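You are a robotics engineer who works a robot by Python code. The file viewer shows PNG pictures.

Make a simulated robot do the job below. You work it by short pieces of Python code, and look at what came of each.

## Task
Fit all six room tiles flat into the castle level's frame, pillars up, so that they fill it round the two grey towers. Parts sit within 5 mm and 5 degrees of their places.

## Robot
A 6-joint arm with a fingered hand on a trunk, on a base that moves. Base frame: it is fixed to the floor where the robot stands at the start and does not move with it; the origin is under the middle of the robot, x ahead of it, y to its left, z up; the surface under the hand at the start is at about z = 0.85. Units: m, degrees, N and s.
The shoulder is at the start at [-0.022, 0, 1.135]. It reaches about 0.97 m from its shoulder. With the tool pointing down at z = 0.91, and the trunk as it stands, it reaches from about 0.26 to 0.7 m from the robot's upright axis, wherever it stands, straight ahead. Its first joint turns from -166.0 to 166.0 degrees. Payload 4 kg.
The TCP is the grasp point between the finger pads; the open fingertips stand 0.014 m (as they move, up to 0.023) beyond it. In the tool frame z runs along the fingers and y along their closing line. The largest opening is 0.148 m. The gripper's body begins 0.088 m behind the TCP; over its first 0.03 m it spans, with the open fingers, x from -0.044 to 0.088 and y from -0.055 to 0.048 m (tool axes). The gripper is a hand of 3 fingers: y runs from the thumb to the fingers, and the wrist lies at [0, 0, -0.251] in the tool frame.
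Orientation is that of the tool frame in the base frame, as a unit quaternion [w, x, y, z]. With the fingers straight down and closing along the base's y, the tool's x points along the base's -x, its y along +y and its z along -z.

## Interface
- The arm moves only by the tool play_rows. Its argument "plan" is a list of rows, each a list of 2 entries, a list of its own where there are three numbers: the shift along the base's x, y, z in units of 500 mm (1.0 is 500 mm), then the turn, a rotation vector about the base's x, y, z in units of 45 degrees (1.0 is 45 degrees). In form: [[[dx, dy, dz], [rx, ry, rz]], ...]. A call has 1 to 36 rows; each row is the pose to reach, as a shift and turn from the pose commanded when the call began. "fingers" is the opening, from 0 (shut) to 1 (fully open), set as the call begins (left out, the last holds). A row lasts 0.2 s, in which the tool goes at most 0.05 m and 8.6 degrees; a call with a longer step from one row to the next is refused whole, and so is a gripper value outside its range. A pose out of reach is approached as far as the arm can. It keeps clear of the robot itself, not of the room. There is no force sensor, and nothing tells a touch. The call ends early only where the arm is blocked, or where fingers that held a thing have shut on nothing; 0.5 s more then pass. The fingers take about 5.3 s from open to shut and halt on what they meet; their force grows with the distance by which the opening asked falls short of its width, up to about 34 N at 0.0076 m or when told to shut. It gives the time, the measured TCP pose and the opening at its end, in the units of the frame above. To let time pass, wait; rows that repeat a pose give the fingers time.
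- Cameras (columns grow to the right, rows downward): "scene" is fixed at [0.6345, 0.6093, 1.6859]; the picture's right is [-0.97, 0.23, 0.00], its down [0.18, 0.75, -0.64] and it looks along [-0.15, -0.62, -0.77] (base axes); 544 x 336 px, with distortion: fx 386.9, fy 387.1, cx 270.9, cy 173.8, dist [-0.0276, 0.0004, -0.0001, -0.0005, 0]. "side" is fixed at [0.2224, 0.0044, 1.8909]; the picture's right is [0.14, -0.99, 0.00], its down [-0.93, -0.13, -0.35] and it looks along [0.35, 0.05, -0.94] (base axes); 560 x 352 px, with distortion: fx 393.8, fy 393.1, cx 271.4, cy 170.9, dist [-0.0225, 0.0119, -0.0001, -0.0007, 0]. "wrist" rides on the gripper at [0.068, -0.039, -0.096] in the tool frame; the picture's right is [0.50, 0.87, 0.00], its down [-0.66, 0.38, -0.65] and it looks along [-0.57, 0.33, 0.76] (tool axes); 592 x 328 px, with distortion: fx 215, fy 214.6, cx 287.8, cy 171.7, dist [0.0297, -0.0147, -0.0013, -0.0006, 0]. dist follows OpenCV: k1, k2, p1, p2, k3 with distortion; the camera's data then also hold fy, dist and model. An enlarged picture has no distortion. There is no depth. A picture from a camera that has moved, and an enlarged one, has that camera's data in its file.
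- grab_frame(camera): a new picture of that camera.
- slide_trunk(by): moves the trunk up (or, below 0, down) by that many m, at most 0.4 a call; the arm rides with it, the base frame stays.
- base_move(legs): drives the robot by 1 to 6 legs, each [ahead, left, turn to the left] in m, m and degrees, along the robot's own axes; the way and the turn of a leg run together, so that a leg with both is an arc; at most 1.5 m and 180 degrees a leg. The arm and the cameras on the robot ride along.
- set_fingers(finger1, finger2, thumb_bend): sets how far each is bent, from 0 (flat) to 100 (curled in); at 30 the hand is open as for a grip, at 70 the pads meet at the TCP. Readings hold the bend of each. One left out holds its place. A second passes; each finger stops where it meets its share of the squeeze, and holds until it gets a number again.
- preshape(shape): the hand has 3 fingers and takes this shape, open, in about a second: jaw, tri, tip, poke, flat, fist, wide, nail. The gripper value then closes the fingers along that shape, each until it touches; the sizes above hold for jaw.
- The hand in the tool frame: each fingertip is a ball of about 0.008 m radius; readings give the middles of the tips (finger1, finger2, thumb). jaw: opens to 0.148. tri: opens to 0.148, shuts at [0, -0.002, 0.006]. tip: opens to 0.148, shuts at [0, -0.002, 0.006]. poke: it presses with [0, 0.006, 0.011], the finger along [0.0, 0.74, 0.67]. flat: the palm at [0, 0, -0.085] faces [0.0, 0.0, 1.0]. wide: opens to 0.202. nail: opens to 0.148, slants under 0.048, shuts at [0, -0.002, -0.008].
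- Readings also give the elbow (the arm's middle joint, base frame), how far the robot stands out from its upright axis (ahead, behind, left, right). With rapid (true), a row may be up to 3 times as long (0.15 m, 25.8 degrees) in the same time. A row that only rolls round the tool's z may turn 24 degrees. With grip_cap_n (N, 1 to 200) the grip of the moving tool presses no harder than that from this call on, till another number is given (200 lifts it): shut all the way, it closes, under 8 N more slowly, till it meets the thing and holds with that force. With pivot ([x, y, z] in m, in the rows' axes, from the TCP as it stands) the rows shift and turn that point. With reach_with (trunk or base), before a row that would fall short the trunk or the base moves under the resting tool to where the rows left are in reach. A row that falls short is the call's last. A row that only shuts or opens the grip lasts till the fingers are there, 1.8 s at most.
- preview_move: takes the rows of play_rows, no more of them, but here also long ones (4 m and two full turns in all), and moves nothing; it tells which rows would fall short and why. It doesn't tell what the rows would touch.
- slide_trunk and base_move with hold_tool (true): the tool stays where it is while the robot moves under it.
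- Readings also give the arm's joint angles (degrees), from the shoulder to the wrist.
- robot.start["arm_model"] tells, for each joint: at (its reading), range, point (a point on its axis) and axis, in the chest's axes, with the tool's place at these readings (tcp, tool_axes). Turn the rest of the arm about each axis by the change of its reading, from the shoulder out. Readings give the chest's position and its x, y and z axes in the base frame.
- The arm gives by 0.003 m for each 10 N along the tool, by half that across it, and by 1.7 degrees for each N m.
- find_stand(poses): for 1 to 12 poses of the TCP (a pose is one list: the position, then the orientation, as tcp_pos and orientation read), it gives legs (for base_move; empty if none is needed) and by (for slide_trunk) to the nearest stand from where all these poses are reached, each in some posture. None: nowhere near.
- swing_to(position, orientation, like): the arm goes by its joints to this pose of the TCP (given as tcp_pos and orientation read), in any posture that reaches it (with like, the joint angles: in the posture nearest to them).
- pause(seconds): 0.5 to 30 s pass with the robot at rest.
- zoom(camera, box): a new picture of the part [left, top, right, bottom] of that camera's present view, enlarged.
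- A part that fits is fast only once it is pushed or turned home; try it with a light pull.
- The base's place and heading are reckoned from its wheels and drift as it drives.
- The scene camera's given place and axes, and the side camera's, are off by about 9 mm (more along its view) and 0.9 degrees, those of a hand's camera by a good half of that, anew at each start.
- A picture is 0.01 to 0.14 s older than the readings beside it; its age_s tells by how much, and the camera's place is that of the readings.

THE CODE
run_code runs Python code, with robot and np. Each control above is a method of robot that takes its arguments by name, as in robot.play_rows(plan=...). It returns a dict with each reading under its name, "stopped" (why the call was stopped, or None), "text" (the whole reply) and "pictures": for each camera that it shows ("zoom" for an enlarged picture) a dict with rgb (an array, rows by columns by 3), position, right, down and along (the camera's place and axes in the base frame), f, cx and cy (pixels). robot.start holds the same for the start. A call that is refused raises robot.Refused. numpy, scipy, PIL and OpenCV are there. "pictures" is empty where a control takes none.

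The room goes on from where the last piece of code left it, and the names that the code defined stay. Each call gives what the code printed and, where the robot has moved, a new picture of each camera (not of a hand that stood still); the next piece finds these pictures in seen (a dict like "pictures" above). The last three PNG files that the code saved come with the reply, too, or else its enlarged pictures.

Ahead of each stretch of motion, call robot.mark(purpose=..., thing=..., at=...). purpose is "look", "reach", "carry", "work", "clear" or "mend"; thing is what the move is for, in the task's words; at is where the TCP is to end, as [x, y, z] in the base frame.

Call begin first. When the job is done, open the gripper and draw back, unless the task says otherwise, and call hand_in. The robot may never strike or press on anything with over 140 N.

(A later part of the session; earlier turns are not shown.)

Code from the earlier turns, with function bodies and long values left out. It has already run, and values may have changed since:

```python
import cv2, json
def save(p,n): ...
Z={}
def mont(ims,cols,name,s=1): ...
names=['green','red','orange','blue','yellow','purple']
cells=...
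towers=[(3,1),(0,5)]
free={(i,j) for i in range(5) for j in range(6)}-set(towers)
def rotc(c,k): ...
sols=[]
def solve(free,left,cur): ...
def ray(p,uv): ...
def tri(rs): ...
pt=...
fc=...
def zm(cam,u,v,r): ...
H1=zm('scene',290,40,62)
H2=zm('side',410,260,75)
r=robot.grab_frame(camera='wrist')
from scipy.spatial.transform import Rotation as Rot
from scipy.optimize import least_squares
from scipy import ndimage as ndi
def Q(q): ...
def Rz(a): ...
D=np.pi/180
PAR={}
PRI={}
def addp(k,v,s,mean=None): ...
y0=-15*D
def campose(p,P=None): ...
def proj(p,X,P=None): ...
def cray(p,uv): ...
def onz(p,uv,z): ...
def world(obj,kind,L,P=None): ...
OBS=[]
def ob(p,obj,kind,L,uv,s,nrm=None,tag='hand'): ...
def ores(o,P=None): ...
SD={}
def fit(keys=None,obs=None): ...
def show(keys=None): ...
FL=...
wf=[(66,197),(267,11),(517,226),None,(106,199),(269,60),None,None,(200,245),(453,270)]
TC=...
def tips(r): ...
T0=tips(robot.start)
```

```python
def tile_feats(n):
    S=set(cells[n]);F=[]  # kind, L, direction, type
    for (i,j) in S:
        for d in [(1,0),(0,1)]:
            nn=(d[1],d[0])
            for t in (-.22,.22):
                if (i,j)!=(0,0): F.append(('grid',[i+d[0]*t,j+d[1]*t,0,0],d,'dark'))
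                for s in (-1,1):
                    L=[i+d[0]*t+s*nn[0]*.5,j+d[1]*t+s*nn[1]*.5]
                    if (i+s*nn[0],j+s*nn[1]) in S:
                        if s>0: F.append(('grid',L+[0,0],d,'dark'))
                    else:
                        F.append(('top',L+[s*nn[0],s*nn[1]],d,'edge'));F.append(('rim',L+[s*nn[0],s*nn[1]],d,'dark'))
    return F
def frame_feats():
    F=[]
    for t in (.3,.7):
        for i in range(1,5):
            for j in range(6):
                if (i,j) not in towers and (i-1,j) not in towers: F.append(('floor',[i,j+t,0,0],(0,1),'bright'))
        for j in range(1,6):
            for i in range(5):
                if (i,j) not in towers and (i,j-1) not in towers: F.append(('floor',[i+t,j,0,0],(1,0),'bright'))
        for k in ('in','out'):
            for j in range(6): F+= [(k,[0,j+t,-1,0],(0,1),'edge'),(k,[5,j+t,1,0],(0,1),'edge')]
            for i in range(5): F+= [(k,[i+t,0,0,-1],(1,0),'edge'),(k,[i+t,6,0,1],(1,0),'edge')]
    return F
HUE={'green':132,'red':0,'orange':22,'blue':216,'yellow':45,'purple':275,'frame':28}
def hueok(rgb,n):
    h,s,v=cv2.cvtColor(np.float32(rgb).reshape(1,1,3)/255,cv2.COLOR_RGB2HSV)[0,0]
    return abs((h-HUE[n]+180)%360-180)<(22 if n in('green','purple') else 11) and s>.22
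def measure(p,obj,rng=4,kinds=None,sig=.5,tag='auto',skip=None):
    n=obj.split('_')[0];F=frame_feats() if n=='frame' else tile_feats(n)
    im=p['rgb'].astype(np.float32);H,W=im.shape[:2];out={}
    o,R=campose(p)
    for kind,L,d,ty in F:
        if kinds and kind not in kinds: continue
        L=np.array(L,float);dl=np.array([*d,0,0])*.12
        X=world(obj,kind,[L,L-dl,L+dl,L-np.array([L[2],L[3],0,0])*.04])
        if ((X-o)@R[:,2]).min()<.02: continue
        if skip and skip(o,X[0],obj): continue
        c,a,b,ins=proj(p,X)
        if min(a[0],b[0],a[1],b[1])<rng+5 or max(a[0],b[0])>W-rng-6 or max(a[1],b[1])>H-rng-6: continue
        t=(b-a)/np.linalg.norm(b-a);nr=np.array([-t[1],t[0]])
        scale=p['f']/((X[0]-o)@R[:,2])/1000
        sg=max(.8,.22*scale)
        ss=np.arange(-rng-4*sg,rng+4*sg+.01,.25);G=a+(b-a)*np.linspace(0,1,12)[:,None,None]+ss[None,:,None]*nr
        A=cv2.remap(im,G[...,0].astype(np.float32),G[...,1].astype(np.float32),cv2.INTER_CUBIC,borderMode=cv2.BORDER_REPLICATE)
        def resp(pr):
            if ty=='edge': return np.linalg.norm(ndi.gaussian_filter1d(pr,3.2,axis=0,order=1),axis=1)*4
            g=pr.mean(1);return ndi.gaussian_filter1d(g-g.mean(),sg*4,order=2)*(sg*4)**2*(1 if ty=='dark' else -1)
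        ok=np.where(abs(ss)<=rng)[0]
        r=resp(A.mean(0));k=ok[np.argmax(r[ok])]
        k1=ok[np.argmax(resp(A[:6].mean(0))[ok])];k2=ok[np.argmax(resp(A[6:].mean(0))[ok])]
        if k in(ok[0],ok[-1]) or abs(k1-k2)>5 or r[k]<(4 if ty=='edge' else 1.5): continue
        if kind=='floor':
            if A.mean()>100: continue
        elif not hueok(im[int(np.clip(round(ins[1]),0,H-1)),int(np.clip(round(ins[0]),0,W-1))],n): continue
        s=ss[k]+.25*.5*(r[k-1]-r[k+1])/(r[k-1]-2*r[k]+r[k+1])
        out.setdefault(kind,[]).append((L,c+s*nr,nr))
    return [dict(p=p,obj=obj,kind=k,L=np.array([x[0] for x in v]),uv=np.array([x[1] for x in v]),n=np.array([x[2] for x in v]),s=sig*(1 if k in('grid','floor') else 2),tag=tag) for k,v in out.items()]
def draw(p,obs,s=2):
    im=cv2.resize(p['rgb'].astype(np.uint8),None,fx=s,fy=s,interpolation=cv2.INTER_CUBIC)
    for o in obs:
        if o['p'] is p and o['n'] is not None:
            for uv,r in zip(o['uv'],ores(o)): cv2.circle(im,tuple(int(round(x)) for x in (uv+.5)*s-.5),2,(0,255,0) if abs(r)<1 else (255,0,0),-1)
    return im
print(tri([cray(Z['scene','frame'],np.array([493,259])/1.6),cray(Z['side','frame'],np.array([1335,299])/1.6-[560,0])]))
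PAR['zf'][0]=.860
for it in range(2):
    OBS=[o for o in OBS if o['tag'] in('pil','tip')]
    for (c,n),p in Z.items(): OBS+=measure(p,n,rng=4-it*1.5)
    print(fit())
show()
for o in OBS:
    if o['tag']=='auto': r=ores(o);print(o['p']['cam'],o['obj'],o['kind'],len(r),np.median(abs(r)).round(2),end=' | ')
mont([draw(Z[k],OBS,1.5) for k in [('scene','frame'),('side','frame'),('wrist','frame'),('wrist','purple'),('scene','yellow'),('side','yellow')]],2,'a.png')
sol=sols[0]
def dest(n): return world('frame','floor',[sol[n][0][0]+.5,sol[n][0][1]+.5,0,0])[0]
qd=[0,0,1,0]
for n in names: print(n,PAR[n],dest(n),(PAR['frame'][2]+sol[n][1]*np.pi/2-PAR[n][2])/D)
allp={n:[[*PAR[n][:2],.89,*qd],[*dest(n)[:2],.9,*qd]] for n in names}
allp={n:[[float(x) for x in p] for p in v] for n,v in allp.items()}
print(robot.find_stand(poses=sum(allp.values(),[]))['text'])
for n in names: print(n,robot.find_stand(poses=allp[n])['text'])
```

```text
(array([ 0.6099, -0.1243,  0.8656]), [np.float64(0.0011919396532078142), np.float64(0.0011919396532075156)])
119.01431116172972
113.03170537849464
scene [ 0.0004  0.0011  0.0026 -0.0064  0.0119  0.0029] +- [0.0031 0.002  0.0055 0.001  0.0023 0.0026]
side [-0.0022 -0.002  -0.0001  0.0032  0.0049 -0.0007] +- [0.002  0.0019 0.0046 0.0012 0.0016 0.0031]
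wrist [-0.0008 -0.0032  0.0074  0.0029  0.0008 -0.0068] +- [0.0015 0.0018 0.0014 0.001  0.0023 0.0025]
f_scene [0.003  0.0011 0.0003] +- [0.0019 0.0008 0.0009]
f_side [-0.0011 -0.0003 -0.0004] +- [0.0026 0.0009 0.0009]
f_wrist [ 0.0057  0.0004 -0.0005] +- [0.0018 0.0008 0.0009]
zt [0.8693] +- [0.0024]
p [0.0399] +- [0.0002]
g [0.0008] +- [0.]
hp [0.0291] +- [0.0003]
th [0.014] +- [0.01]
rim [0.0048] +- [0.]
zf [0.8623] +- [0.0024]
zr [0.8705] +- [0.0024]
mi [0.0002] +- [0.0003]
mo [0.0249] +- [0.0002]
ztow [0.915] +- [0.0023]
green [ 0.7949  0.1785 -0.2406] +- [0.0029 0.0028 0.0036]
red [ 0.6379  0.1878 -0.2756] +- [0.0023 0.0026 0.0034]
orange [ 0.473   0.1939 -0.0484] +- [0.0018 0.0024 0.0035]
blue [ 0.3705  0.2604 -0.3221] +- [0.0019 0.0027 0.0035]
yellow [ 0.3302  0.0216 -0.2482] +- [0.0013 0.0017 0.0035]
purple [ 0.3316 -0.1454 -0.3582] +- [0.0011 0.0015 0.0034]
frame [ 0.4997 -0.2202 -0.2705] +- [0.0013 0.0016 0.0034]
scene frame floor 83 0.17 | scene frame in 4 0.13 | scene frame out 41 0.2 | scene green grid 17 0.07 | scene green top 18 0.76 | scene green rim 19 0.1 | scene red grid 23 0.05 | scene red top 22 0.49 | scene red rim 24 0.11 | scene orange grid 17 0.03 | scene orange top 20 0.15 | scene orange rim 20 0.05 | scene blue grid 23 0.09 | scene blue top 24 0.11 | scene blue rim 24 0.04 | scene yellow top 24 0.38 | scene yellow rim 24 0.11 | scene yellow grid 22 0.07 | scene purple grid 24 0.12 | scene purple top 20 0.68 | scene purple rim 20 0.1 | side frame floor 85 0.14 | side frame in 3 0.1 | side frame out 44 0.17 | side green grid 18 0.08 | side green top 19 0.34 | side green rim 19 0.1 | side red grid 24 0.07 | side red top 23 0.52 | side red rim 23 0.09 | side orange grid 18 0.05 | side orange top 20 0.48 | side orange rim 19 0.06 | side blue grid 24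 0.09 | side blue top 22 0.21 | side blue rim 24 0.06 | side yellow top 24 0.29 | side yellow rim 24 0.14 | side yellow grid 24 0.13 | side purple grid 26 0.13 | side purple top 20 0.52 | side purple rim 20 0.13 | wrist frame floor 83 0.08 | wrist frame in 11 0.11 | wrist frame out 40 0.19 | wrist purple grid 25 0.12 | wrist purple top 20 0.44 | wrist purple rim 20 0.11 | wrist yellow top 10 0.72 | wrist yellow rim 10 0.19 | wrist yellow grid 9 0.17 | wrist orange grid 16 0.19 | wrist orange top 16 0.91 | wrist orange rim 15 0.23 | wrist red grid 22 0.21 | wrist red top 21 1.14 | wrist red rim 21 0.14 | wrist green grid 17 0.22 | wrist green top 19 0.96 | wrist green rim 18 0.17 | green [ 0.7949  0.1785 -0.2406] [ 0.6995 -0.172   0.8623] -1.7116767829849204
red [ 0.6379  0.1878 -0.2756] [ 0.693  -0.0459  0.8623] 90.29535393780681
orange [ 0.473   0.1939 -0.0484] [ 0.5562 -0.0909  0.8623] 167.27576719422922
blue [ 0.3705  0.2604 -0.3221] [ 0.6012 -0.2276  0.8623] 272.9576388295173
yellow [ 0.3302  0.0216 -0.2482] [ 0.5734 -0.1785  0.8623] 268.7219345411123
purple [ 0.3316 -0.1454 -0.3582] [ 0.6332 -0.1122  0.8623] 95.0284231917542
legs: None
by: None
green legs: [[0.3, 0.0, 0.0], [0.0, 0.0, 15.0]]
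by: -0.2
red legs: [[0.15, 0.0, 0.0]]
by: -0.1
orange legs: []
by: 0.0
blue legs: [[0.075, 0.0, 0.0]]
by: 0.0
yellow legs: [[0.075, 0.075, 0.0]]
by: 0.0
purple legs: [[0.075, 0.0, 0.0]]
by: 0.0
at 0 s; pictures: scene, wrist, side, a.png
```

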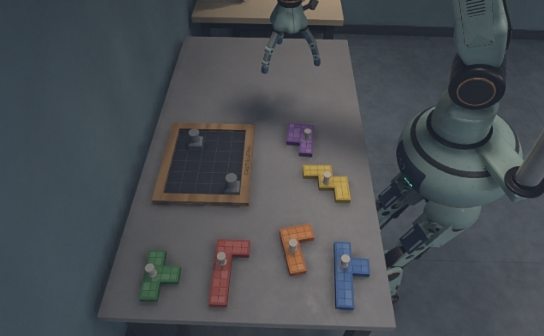

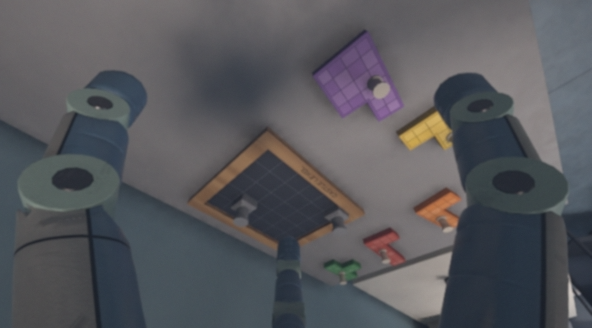

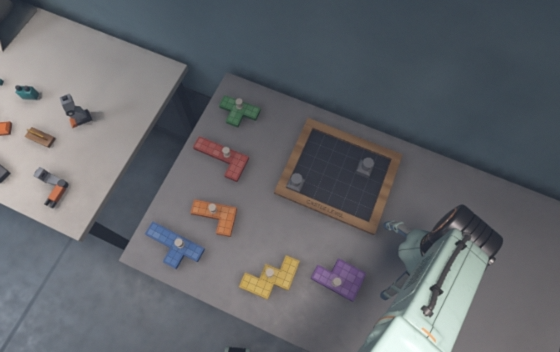

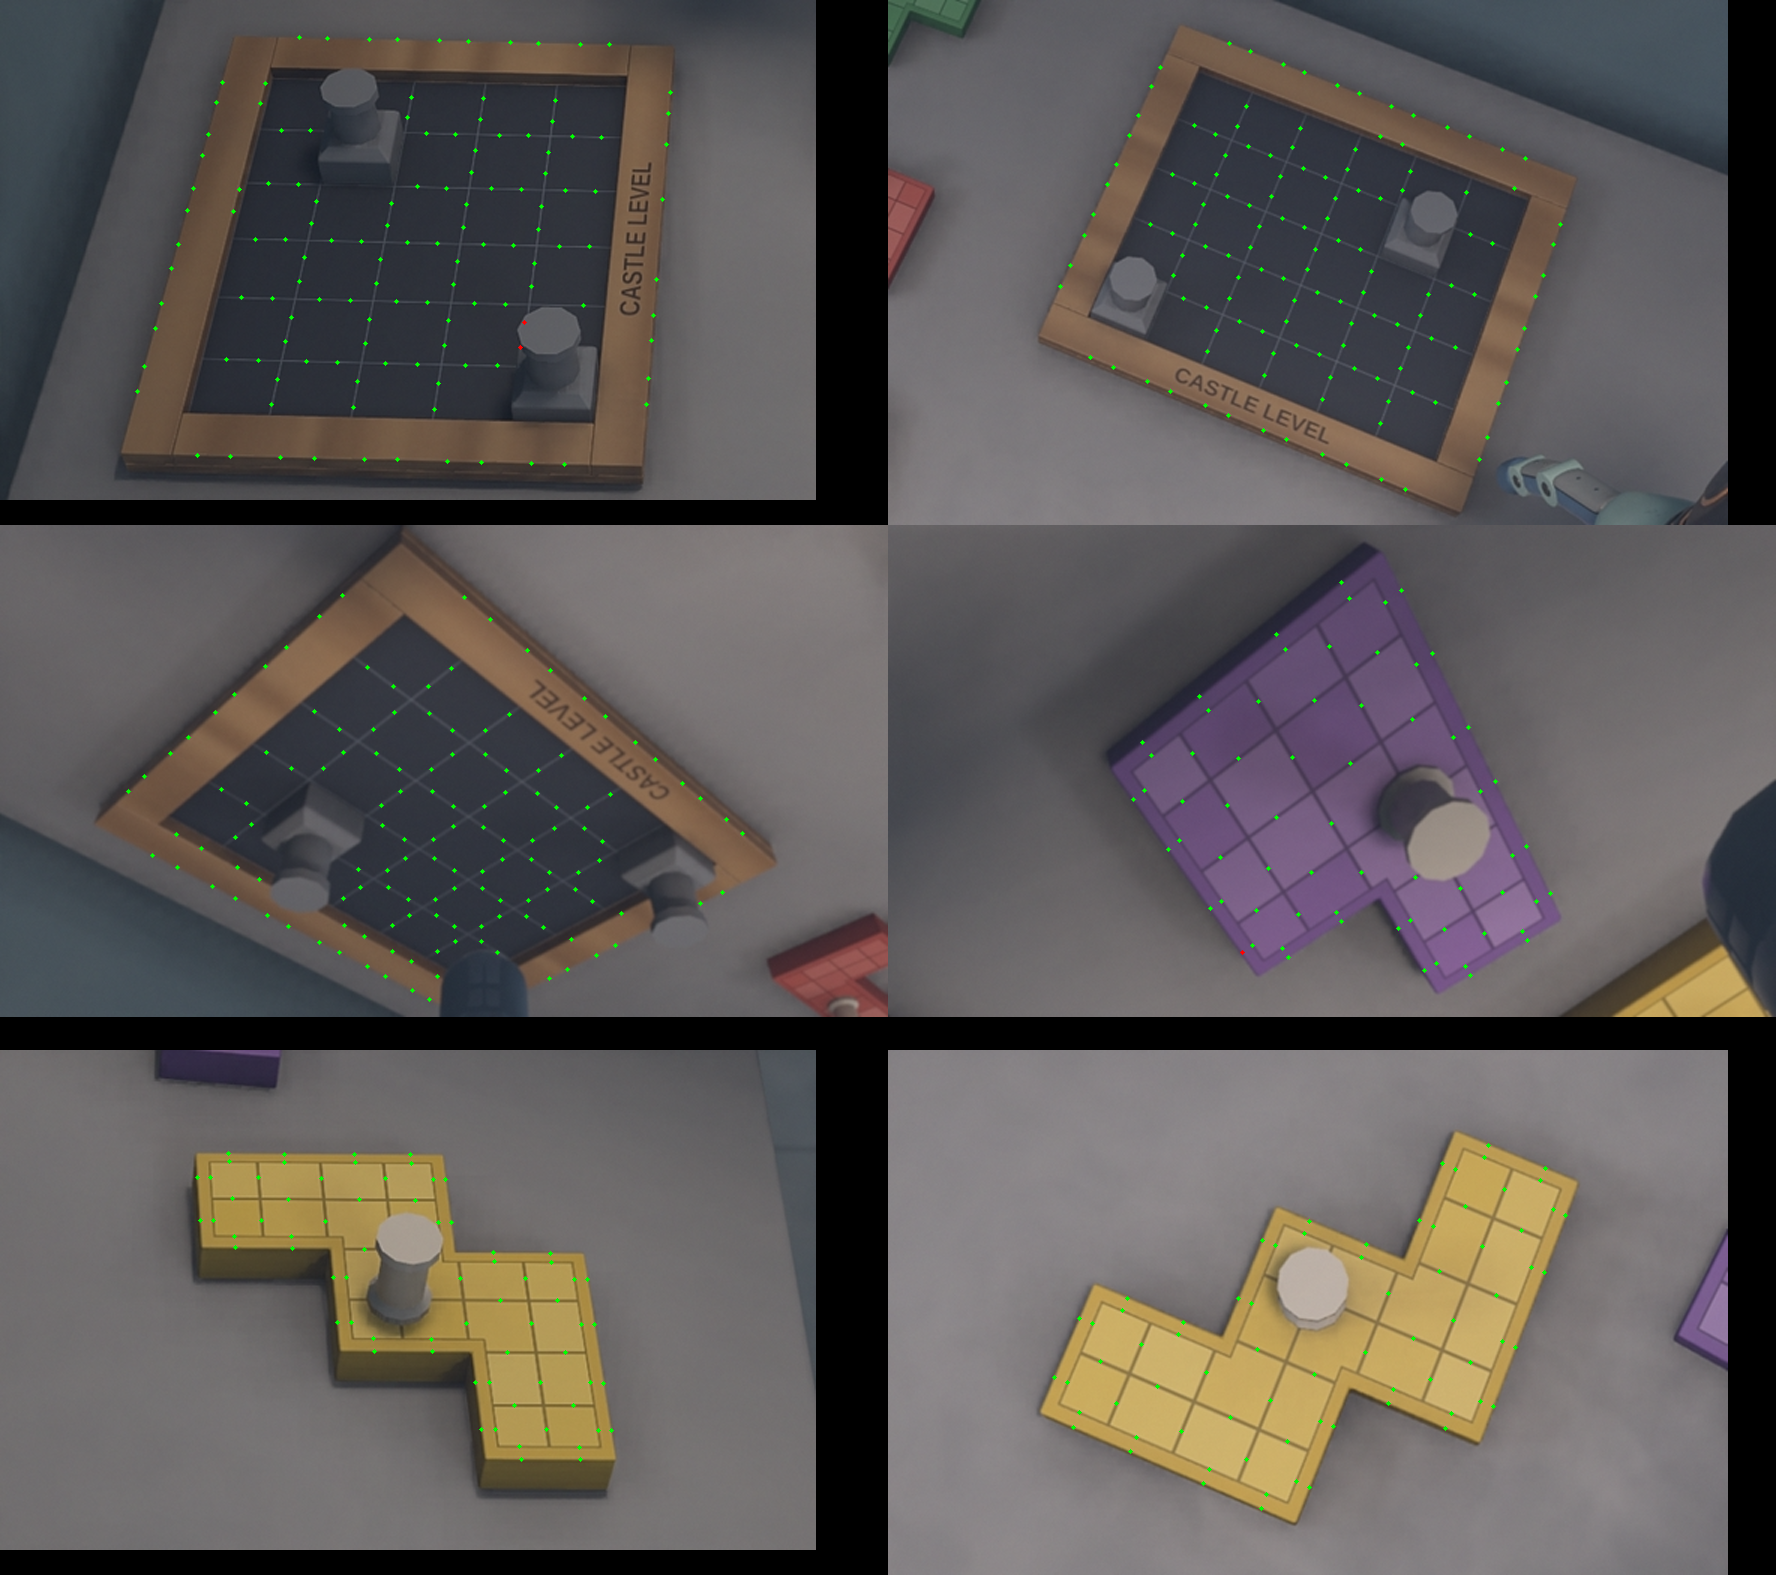

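```python
S0=zm('scene',330,170,213)
S1=zm('side',250,260,150)
S2=zm('scene',440,230,104)
mont([S0['rgb'],S1['rgb'],S2['rgb'],zm('wrist',443,218,16)['rgb']],2,'a.png',1.6)
sp=dict(robot.start['pictures']['scene'],cam='scene')
for uv in [(347,38),(392,320),(97,310),(189,36)]: print(onz(sp,uv,.853))
cur=robot.start
def prev(pos,yaw):
    d=(np.array(pos)-np.array(cur['tcp_pos']))/.5
    r=robot.preview_move(plan=[[[float(x) for x in d],[0,0,yaw/45]]]);return r['text']
for n in names:
    print(n,'src',prev([*PAR[n][:2],.89],-60));print(n,'dst',prev([*dest(n)[:2],.90],-60));print(n,'dst hi',prev([*dest(n)[:2],.97],-60))
```

```text
[ 0.0098 -0.6464  0.853 ]
[0.3113 0.3979 0.853 ]
[0.9169 0.2262 0.853 ]
[ 0.6056 -0.8023  0.853 ]
green src would fall short: row 1 (row 1: the arm is stretched; short by 0.147 m and 13.0 degrees; no clear posture reaches the last pose from here; it does with the base 0.2 m ahead and 0.0 to the left; with reach_with the robot looks for a place from which the rows are in reach)
fingertips at the last pose, as now bent (base frame): [[0.795, 0.26, 0.885], [0.866, 0.137, 0.885], [0.724, 0.137, 0.885]]
green dst would fall short: row 1 (row 1: the arm is stretched; short by 0.022 m and 4.0 degrees; no clear posture reaches the last pose from here; it does with the base 0.1 m ahead and 0.0 to the left; it does with the tool turned by [15.0, -26.0, 0.0] degrees about the base axes; with reach_with the robot looks for a place from which the rows are in reach)
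fingertips at the last pose, as now bent (base frame): [[0.699, -0.09, 0.895], [0.77, -0.213, 0.895], [0.628, -0.213, 0.895]]
green dst hi would fall short: row 1 (row 1: the arm is stretched; short by 0.027 m and 5.0 degrees; no clear posture reaches the last pose from here; it does with the base 0.1 m ahead and 0.0 to the left; it does with the tool turned by [15.0, -26.0, 0.0] degrees about the base axes; with reach_with the robot looks for a place from which the rows are in reach)
fingertips at the last pose, as now bent (base frame): [[0.699, -0.09, 0.965], [0.77, -0.213, 0.965], [0.628, -0.213, 0.965]]
red src every row is in reach
fingertips at the last pose, as now bent (base frame): [[0.638, 0.269, 0.885], [0.709, 0.146, 0.885], [0.567, 0.146, 0.885]]
red dst every row is in reach
fingertips at the last pose, as now bent (base frame): [[0.693, 0.036, 0.895], [0.764, -0.087, 0.895], [0.622, -0.087, 0.895]]
red dst hi every row is in reach
fingertips at the last pose, as now bent (base frame): [[0.693, 0.036, 0.965], [0.764, -0.087, 0.965], [0.622, -0.087, 0.965]]
orange src every row is in reach
fingertips at the last pose, as now bent (base frame): [[0.473, 0.276, 0.885], [0.544, 0.153, 0.885], [0.402, 0.153, 0.885]]
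orange dst every row is in reach
fingertips at the last pose, as now bent (base frame): [[0.556, -0.009, 0.895], [0.627, -0.132, 0.895], [0.485, -0.132, 0.895]]
orange dst hi every row is in reach
fingertips at the last pose, as now bent (base frame): [[0.556, -0.009, 0.965], [0.627, -0.132, 0.965], [0.485, -0.132, 0.965]]
blue src every row is in reach
fingertips at the last pose, as now bent (base frame): [[0.37, 0.342, 0.885], [0.441, 0.219, 0.885], [0.299, 0.219, 0.885]]
blue dst every row is in reach
fingertips at the last pose, as now bent (base frame): [[0.601, -0.146, 0.895], [0.672, -0.269, 0.895], [0.53, -0.269, 0.895]]
blue dst hi every row is in reach
fingertips at the last pose, as now bent (base frame): [[0.601, -0.146, 0.965], [0.672, -0.269, 0.965], [0.53, -0.269, 0.965]]
yellow src every row is in reach
fingertips at the last pose, as now bent (base frame): [[0.33, 0.103, 0.885], [0.401, -0.02, 0.885], [0.259, -0.02, 0.885]]
yellow dst every row is in reach
fingertips at the last pose, as now bent (base frame): [[0.573, -0.097, 0.895], [0.644, -0.22, 0.895], [0.502, -0.22, 0.895]]
yellow dst hi every row is in reach
fingertips at the last pose, as now bent (base frame): [[0.573, -0.097, 0.965], [0.644, -0.22, 0.965], [0.502, -0.22, 0.965]]
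purple src every row is in reach
fingertips at the last pose, as now bent (base frame): [[0.332, -0.064, 0.885], [0.403, -0.187, 0.885], [0.261, -0.187, 0.885]]
purple dst every row is in reach
fingertips at the last pose, as now bent (base frame): [[0.633, -0.031, 0.895], [0.704, -0.154, 0.895], [0.562, -0.154, 0.895]]
purple dst hi every row is in reach
fingertips at the last pose, as now bent (base frame): [[0.633, -0.031, 0.965], [0.704, -0.154, 0.965], [0.562, -0.154, 0.965]]
at 0 s; pictures: scene, wrist, side, a.png
```

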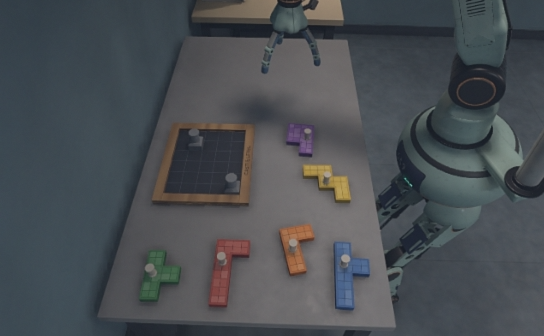

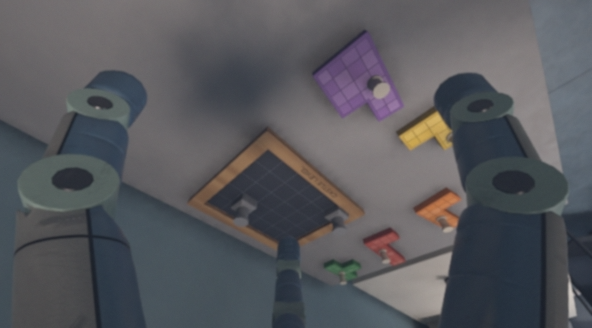

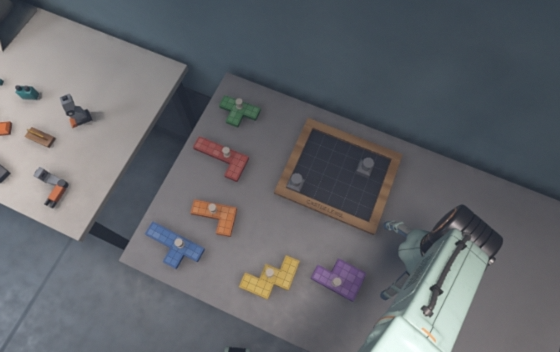

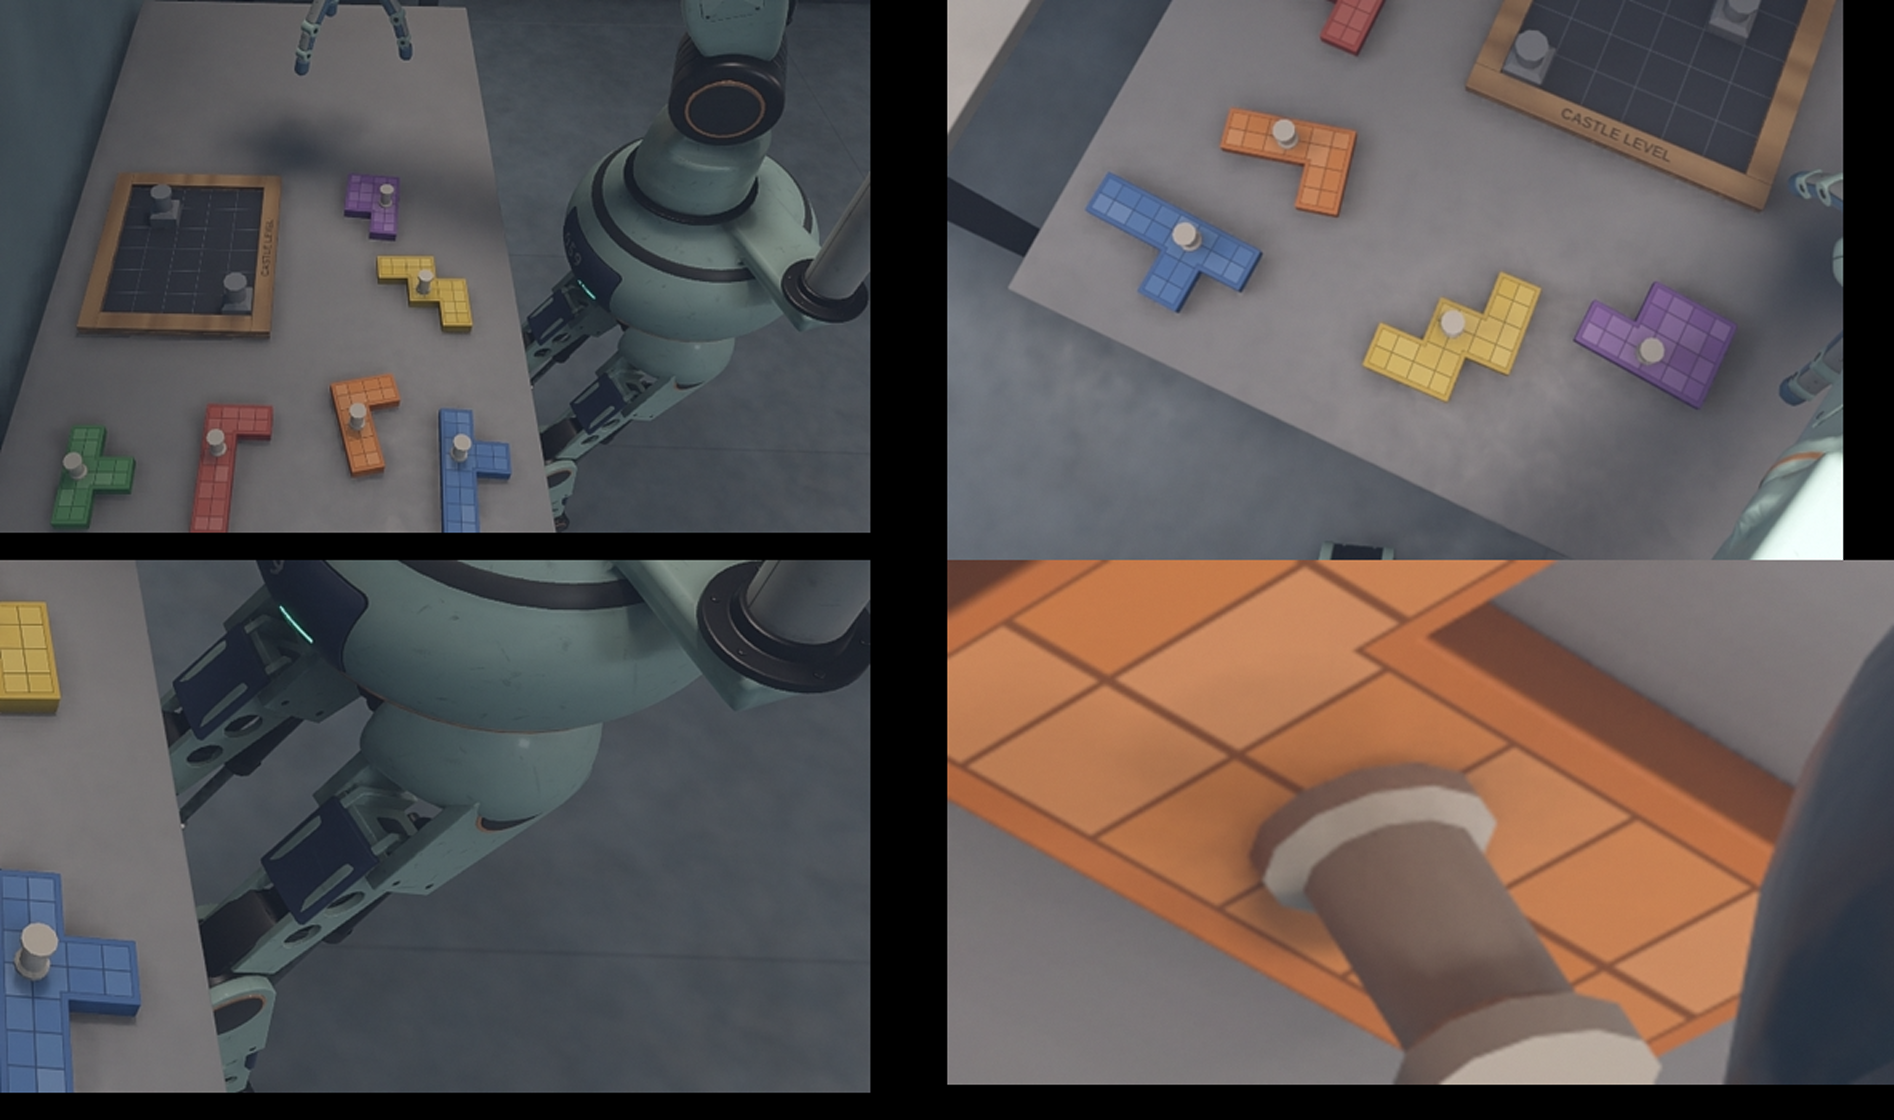

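```python
def rect(p,c,yaw,half,ppm):
    n=int(2*half*ppm);g=(np.arange(n)-n/2+.5)/ppm
    xx,yy=np.meshgrid(g,-g);X=np.stack([xx.ravel(),yy.ravel(),0*xx.ravel()],1)@Rz(yaw).T+c
    uv=proj(p,X).reshape(n,n,2).astype(np.float32)
    return cv2.remap(p['rgb'].astype(np.uint8),uv[...,0],uv[...,1],cv2.INTER_CUBIC)
ims=[]
for k in [('wrist','purple'),('side','purple'),('side','blue'),('side','red'),('side','yellow'),('side','orange')]:
    im=rect(Z[k],world(k[1],'pil',[0,0,0,0])[0],PAR[k[1]][2],.014,15000)
    for a in range(12): cv2.circle(im,(int(210+160*np.cos(a*30*D)),int(210+160*np.sin(a*30*D))),2,(0,255,0),-1)
    ims.append(im)
mont(ims,3,'a.png')
ob(Z['scene','yellow'],'yellow','bot',[[-1.5,1.5,-1,1],[-.5,1.5,1,1],[1.5,-.5,1,1]],[(948-544,626-333),(864-544,626-333),(677-544,484-333)],1.5,tag='pil')
ob(Z['wrist','orange'],'orange','bot',[[-1.5,-1.5,-1,-1],[.5,-1.5,1,-1]],[(344,358-328),(152,481-328)],1.5,tag='pil')
fit(['th']);show(['th'])
# trunk outline against the table edge
nrm=np.array([.9608,-.2774,0])
for uv in [(563,215),(572,180),(600,150),(570,262),(600,305),(650,333),(700,338),(750,328),(818,225),(800,180)]:
    print(uv,[onz(S0,np.array(uv)/1.6,z)[:2] for z in (.8,.85,.9)])
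```

```text
th [0.0152] +- [0.0004]
(563, 215) [array([ 0.0381, -0.1177]), array([ 0.0718, -0.0766]), array([ 0.1055, -0.0355])]
(572, 180) [array([-0.0119, -0.188 ]), array([ 0.0246, -0.1429]), array([ 0.0612, -0.0978])]
(600, 150) [array([-0.0923, -0.245 ]), array([-0.0512, -0.1966]), array([-0.0101, -0.1483])]
(570, 262) [array([ 0.0711, -0.0249]), array([0.103, 0.011]), array([0.1349, 0.0469])]
(600, 305) [array([0.0654, 0.0603]), array([0.0976, 0.0913]), array([0.1298, 0.1224])]
(650, 333) [array([0.0202, 0.122 ]), array([0.055 , 0.1495]), array([0.0897, 0.1771])]
(700, 338) [array([-0.0435,  0.1463]), array([-0.0052,  0.1725]), array([0.0332, 0.1987])]
(750, 328) [array([-0.1219,  0.1479]), array([-0.0791,  0.174 ]), array([-0.0363,  0.2001])]
(818, 225) [array([-0.3448, -0.0024]), array([-0.2894,  0.0322]), array([-0.234 ,  0.0668])]
(800, 180) [array([-0.3818, -0.0986]), array([-0.3243, -0.0585]), array([-0.2668, -0.0185])]
at 0 s; pictures: a.png
```

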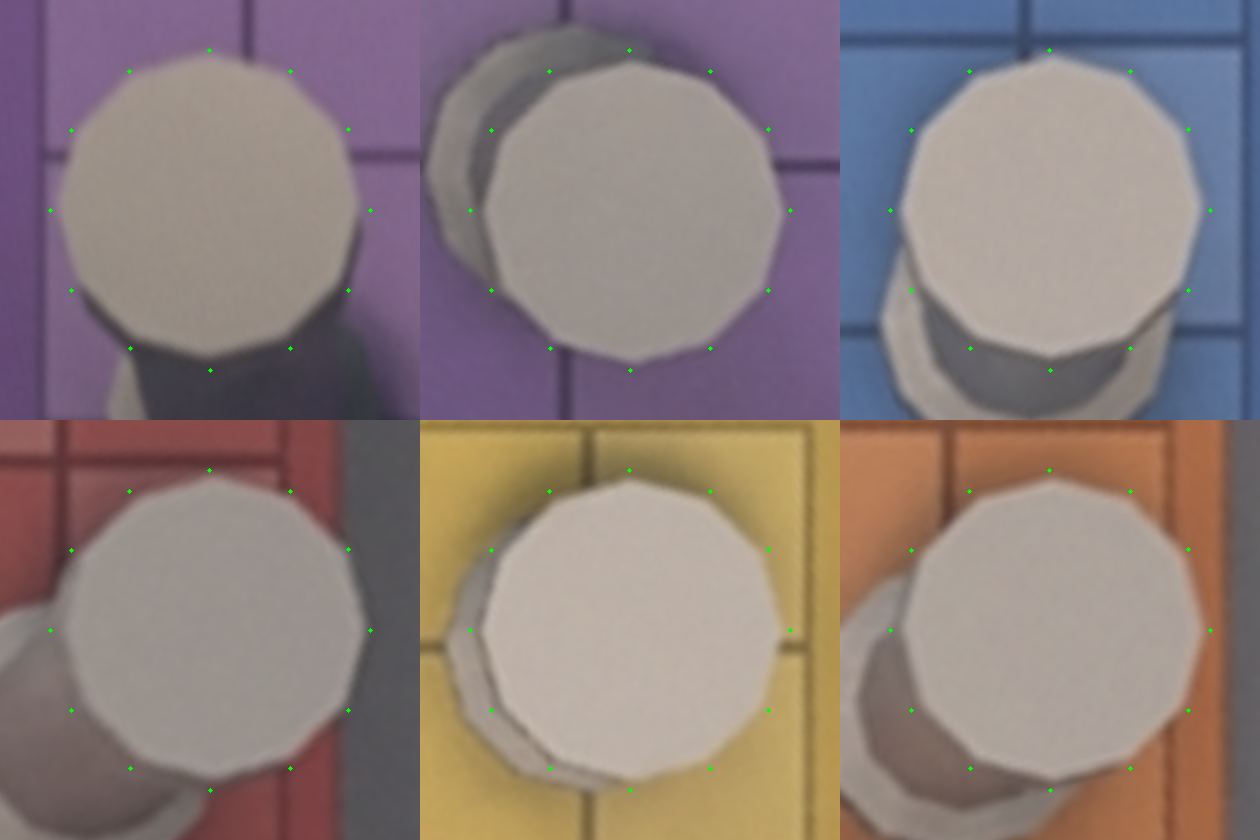

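```python
R0=Q([0,0,1,0])
CMD={'p':np.array(robot.start['tcp_pos']),'R':Q(robot.start['orientation'])}
def Ryaw(d): return Rot.from_rotvec([0,0,d*D])*R0
def ease(s): s=np.clip(s,0,1);return s*s*(3-2*s)
def brief(r):
    print('stopped',r['stopped'],'t',r['time'],'tcp',r['tcp_pos'],'err mm',((np.array(r['tcp_pos'])-CMD['p'])*1000).round(1),'rot err',((Q(r['orientation'])*CMD['R'].inv()).as_rotvec()/D).round(2),'w',r['grip_width'])
    print('  tips',r['fingertips'],'j',r['joint angles'],'base',r['robot x, y, heading'],'chest',r['chest position'])
def play(poses,**kw):
    global cur
    plan=[[[float(x) for x in (p-CMD['p'])/.5],[float(x) for x in (R*CMD['R'].inv()).as_rotvec()/D/45]] for p,R in poses]
    cur=robot.play_rows(plan=plan,**kw)
    CMD['p'],CMD['R']=np.array(poses[-1][0]),poses[-1][1]
    brief(cur)
    if cur['stopped']: print(cur['text'])
    return cur
def rint(Ra,Rb,s): return Rot.from_rotvec((Rb*Ra.inv()).as_rotvec()*s)*Ra
def line(p,R,n,p0=None,Ra=None):
    p0=CMD['p'] if p0 is None else np.array(p0);Ra=CMD['R'] if Ra is None else Ra;p=np.array(p)
    return [(p0+(p-p0)*ease(k/n),rint(Ra,R,ease(k/n))) for k in range(1,n+1)]
def fl(v): return [round(float(x),4) for x in v]
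tg=np.array([*PAR['purple'][:2],.94])
robot.mark(purpose='reach',thing='purple room tile',at=fl([*tg[:2],.892]))
r=play(line(tg,Ryaw(-65.5),15),fingers=0.27)
print(r['text'])
for k,v in r['pictures'].items(): print(k,{a:b for a,b in v.items() if a in('position','along','right','age_s')})
```

```text
stopped None t 3.5 tcp [0.3316, -0.1455, 0.9403] err mm [ 0.  -0.1  0.3] rot err [-0.17  0.38  0.15] w 0.0392
  tips [[0.0238, 0.0139, 0.0054], [-0.0235, 0.014, 0.0063], [-0.0001, -0.0279, 0.0066]] j [22.9, 15.2, 0.0, 127.5, 4.7, 31.2, -51.3] base [-0.0018, -0.0018, -0.0] chest [-0.0509, 0.0007, 1.1385]
time: 3.5
tcp_pos: [0.3316, -0.1455, 0.9403]
orientation: [-0.002, 0.54, 0.842, -0.003]
grip_width: 0.0392
shape: jaw
bend: [59.0, 59.0, 59.0]
fingertips: [[0.0238, 0.0139, 0.0054], [-0.0235, 0.014, 0.0063], [-0.0001, -0.0279, 0.0066]]
joint angles: [22.9, 15.2, 0.0, 127.5, 4.7, 31.2, -51.3]
elbow: [0.1437, -0.0503, 1.4684]
joints allow a turn about the tool's z of: [220.0, -120.0]
trunk travel left (down, up): [-0.283, 0.033]
robot x, y, heading: [-0.0018, -0.0018, -0.0]
stands out: [0.392, 0.271, 0.353, 0.26]
chest position: [-0.0509, 0.0007, 1.1385]
chest axes: [[0.9925, 0.0, -0.1225], [0.0, 1.0, 0.0], [0.1225, 0.0, 0.9925]]
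at 4 s; pictures: scene, wrist, side
```

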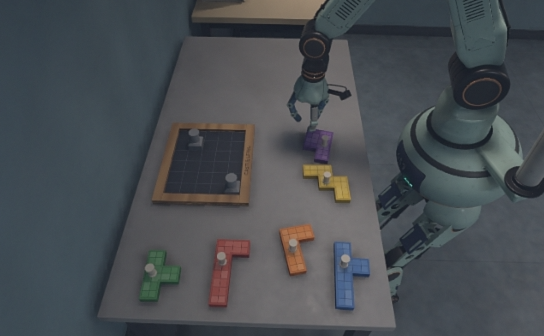

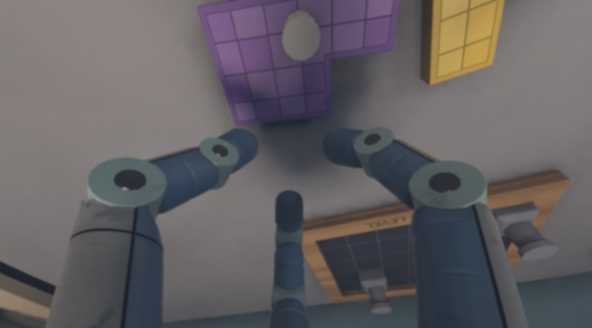

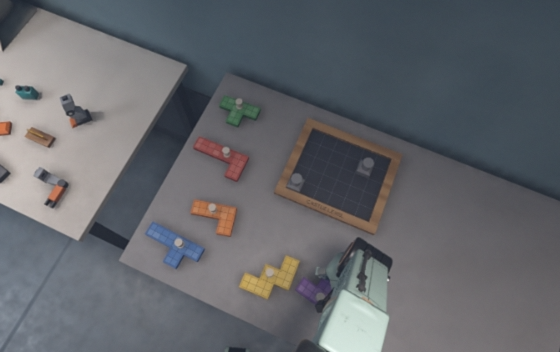

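```python
A={}
A['scene','purple']=zm('scene',319,138,50);A['side','purple']=zm('side',320,285,47)
A['wrist','purple']=zm('wrist',300,64,116);A['wrist','frame']=zm('wrist',430,240,145);A['wrist','yellow']=zm('wrist',462,44,80)
A['scene','hand']=zm('scene',312,110,50)
mont([A[k]['rgb'] for k in A],3,'a.png')
print({a:b for a,b in A['wrist','purple'].items() if a!='rgb'})
T=tips(cur);print(T,proj(A['scene','hand'],T))
for c in ('scene','side','wrist'): print(c,proj(A[c,'purple'],world('purple','pil',[0,0,0,0])))
```

```text
{'position': array([ 0.2675, -0.1005,  1.0385]), 'right': array([ 0.5794,  0.815 , -0.0057]), 'down': array([ 0.619 , -0.4355,  0.6535]), 'along': array([ 0.5301, -0.3822, -0.7568]), 'f': 553.4, 'cx': 264.8, 'cy': 436.4, 'age_s': 0.022, 'cam': 'wrist'}
[[ 0.3343 -0.1181  0.9348]
 [ 0.3541 -0.161   0.9339]
 [ 0.3062 -0.1572  0.9339]] [[264.4647 266.0059]
 [203.7817 218.2453]
 [292.1677 208.5123]]
scene [[210.3605 129.5802]]
side [[378.676  154.6625]]
wrist [[273.046  329.2781]]
at 4 s; pictures: a.png
```

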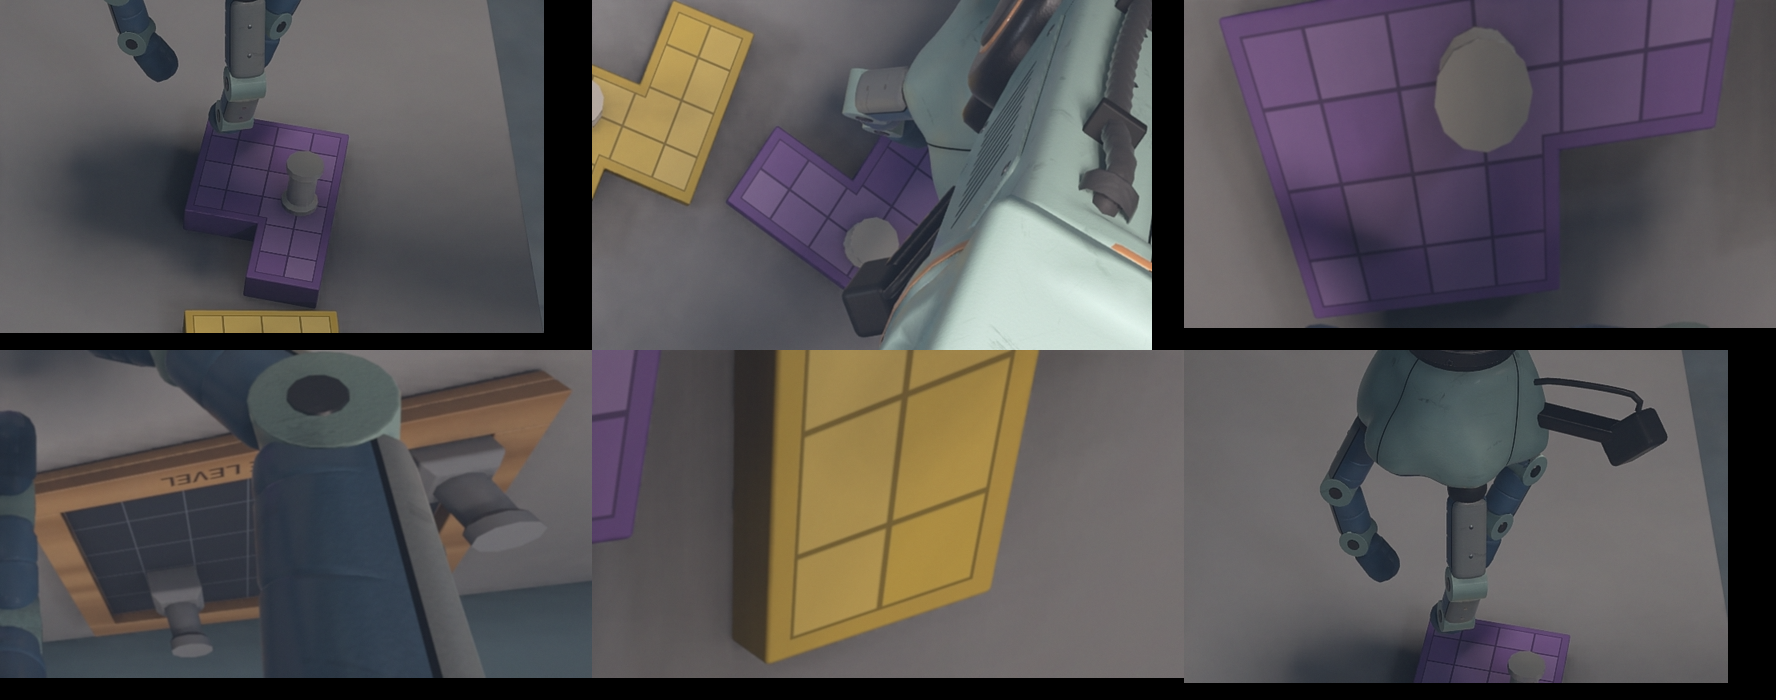

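```python
VS=[.0005]*3+[.12*D]*3
addp('v0',[0]*6,VS);addp('v1',[0]*6,VS)
for k in Z:
    if k[0]=='wrist': Z[k]['view']='v0'
for k in A:
    if k[0]=='wrist': A[k]['view']='v1'
addp('purple_1',PAR['purple'],[1,1,10])
n0=len(OBS)
ob(A['scene','purple'],'purple_1','top',[[-.5,-1.5,-1,-1],[-.5,1.5,-1,1],[1.5,.5,1,1]],[(348,135),(319,291),(186,208)],10)
fit(['purple_1'],OBS[n0:]);del OBS[n0:]
for rng in (4,3):
    o=measure(A['scene','purple'],'purple_1',rng);fit(['purple_1'],o)
show(['purple_1'])
def newobs(rng):
    o=[]
    for k in A:
        if k[1]!='hand': o+=measure(A[k],{'purple':'purple_1'}.get(k[1],k[1]),rng if k[0]=='wrist' else 3,tag='A')
    return o
o=newobs(9)
for x in o: r=ores(x);print(x['p']['cam'],x['obj'],x['kind'],len(r),np.median(abs(r)).round(2),end=' | ')
for x in o: x['s']*=5
fit(['v1','purple_1'],o);show(['v1'])
OBS+=newobs(3)
PRI['p']=(np.array([.04]),np.array([.001]))
print(fit());show()
mont([draw(A[k],OBS,1.3) for k in A],2,'a.png')
```

```text
purple_1 [ 0.2907 -0.1085 -0.4797] +- [0.0001 0.0001 0.0022]
scene purple_1 grid 16 0.07 | scene purple_1 top 14 0.7 | scene purple_1 rim 14 0.05 | side purple_1 grid 8 0.04 | side purple_1 top 8 0.58 | side purple_1 rim 8 0.06 | wrist purple_1 grid 22 3.24 | wrist purple_1 rim 12 4.77 | wrist purple_1 top 6 6.91 | wrist frame floor 44 2.03 | wrist frame in 12 2.49 | wrist frame out 25 1.66 | wrist yellow grid 4 0.75 | wrist yellow rim 5 7.49 | wrist yellow top 2 0.23 | v1 [ 0.0011 -0.0003  0.0003  0.0029  0.0017  0.0008] +- [0.0003 0.0003 0.0003 0.0012 0.0013 0.0014]
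140.44099124858934
scene [ 0.0026 -0.0003  0.0058 -0.0062  0.0116  0.0031] +- [0.0028 0.0016 0.0041 0.001  0.0023 0.0026]
side [-0.0021 -0.0008  0.0027  0.003   0.0054 -0.0007] +- [0.0015 0.0015 0.0039 0.0011 0.0016 0.0032]
wrist [ 0.0001 -0.0036  0.0069  0.0045 -0.0007 -0.0063] +- [0.0009 0.0014 0.0015 0.0017 0.0026 0.0028]
f_scene [0.0032 0.0012 0.0003] +- [0.0018 0.0008 0.0009]
f_side [-0.0024 -0.0003 -0.0008] +- [0.0025 0.0008 0.0009]
f_wrist [ 0.0037 -0.0004 -0.0003] +- [0.0016 0.0007 0.0009]
zt [0.8705] +- [0.0021]
p [0.0398] +- [0.0002]
g [0.0008] +- [0.]
hp [0.029] +- [0.0003]
th [0.0151] +- [0.0004]
rim [0.0048] +- [0.]
zf [0.8635] +- [0.0021]
zr [0.8718] +- [0.0021]
mi [0.] +- [0.0002]
mo [0.0249] +- [0.0001]
ztow [0.9161] +- [0.0021]
green [ 0.7918  0.177  -0.2405] +- [0.0019 0.002  0.0036]
red [ 0.6353  0.1863 -0.2755] +- [0.0016 0.0017 0.0035]
orange [ 0.471   0.1924 -0.0483] +- [0.0014 0.0015 0.0035]
blue [ 0.3689  0.2587 -0.3221] +- [0.0016 0.0018 0.0035]
yellow [ 0.3287  0.0207 -0.2482] +- [0.001  0.001  0.0035]
purple [ 0.33   -0.1458 -0.3583] +- [0.0007 0.0007 0.0035]
frame [ 0.4976 -0.2205 -0.2704] +- [0.0007 0.0007 0.0034]
v0 [-0.0002 -0.      0.     -0.0009  0.0007 -0.0002] +- [0.0005 0.0005 0.0005 0.0015 0.0015 0.0015]
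v1 [ 0.0002 -0.0001  0.0001  0.0015 -0.0008 -0.0006] +- [0.0005 0.0005 0.0005 0.0015 0.0015 0.0015]
purple_1 [ 0.2894 -0.109  -0.4776] +- [0.0008 0.0008 0.0035]
at 4 s; pictures: a.png
```

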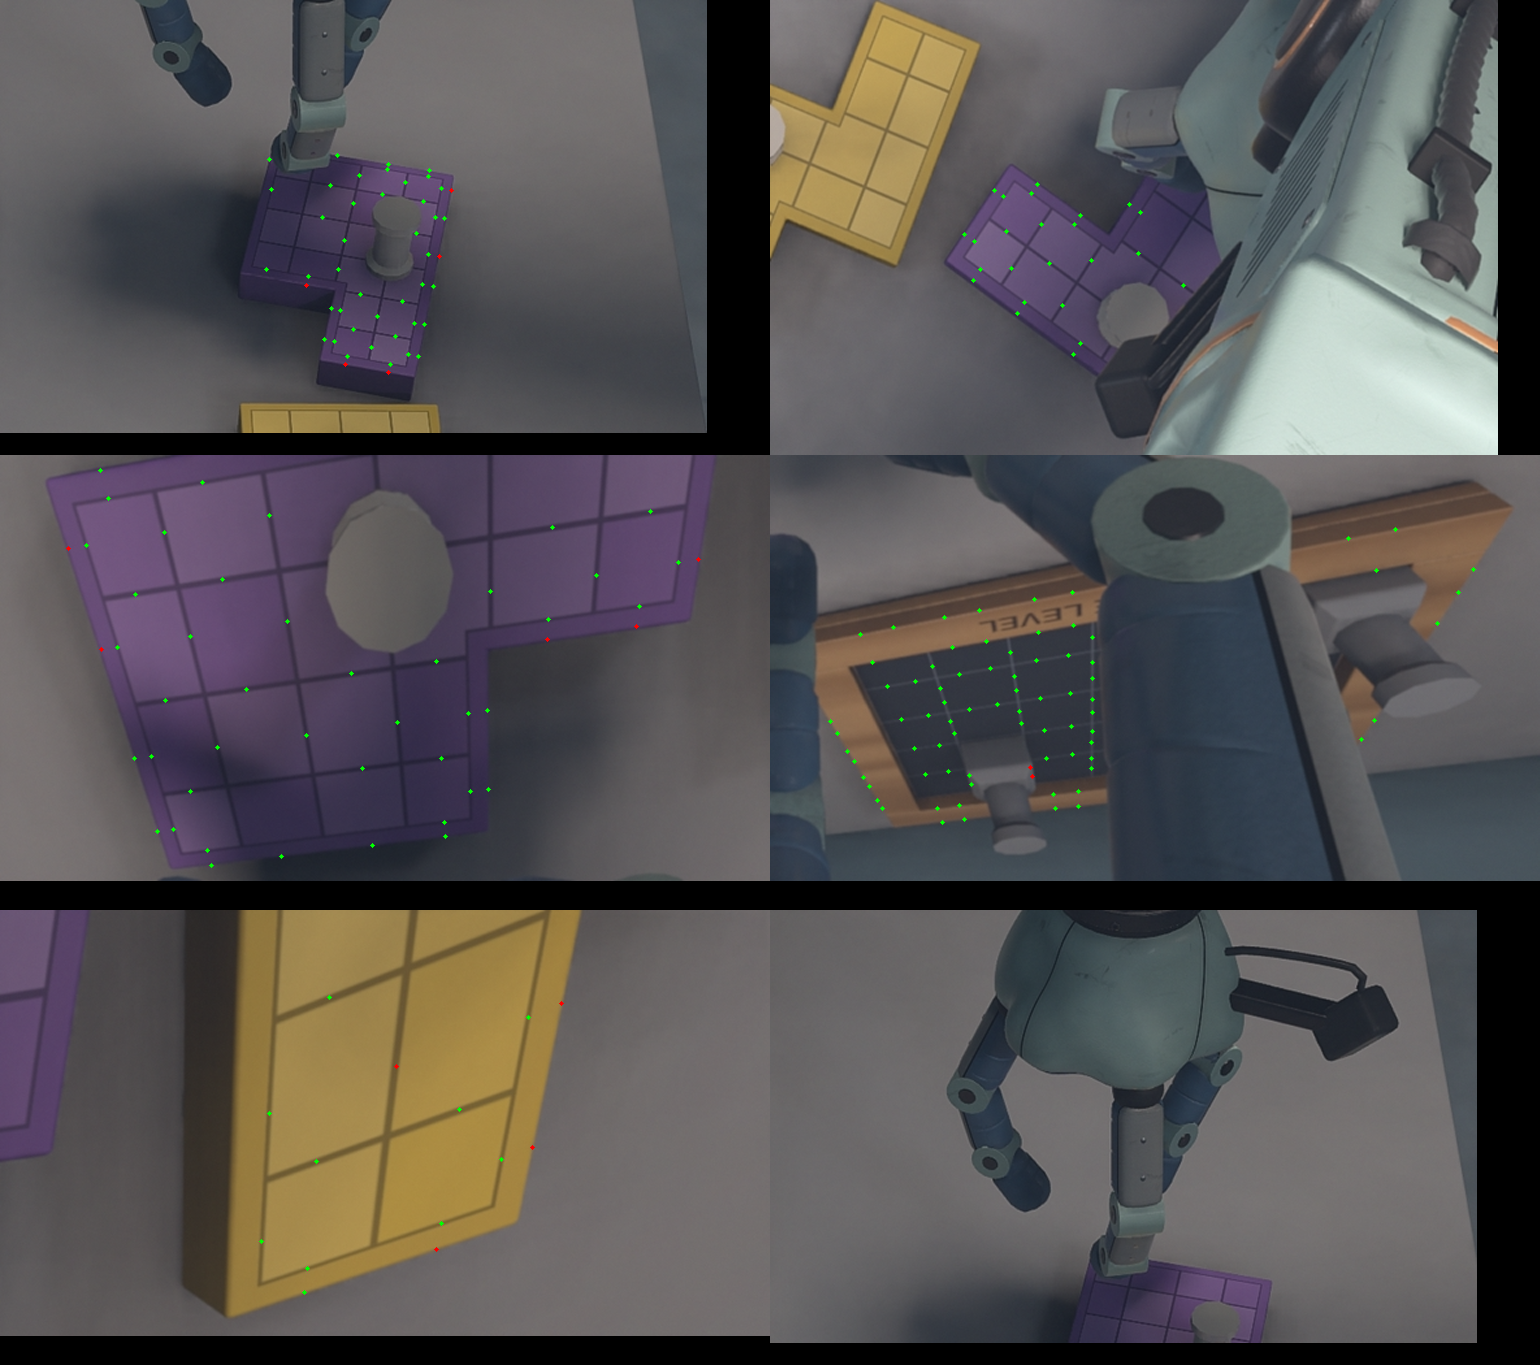

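```python
def ball(p,X,r,im,s,col=(0,255,0)):
    o,R=campose(p);d=(X-o);L=np.linalg.norm(d);d/=L;a=np.cross(d,[0,0,1.]);a/=np.linalg.norm(a);b=np.cross(d,a)
    t=np.linspace(0,2*np.pi,30)[:,None];rr=r/np.sqrt(1-(r/L)**2)
    for uv in proj(p,X+rr*(a*np.cos(t)+b*np.sin(t))): cv2.circle(im,tuple(int(round(x)) for x in (uv+.5)*s-.5),1,col,-1)
def up(p,s): return cv2.resize(p['rgb'].astype(np.uint8),None,fx=s,fy=s,interpolation=cv2.INTER_CUBIC)
F1=zm('wrist',290,170,110);F1['view']='v1';F2=zm('scene',305,118,25)
ims=[]
for p,TT in [(F1,T),(F2,T),(H1,T0),(H2,T0)]:
    im=up(p,1.6)
    for X in TT: ball(p,X,.008,im,1.6)
    ims.append(im)
mont(ims,2,'a.png')
```

```text
at 4 s; pictures: a.png
```

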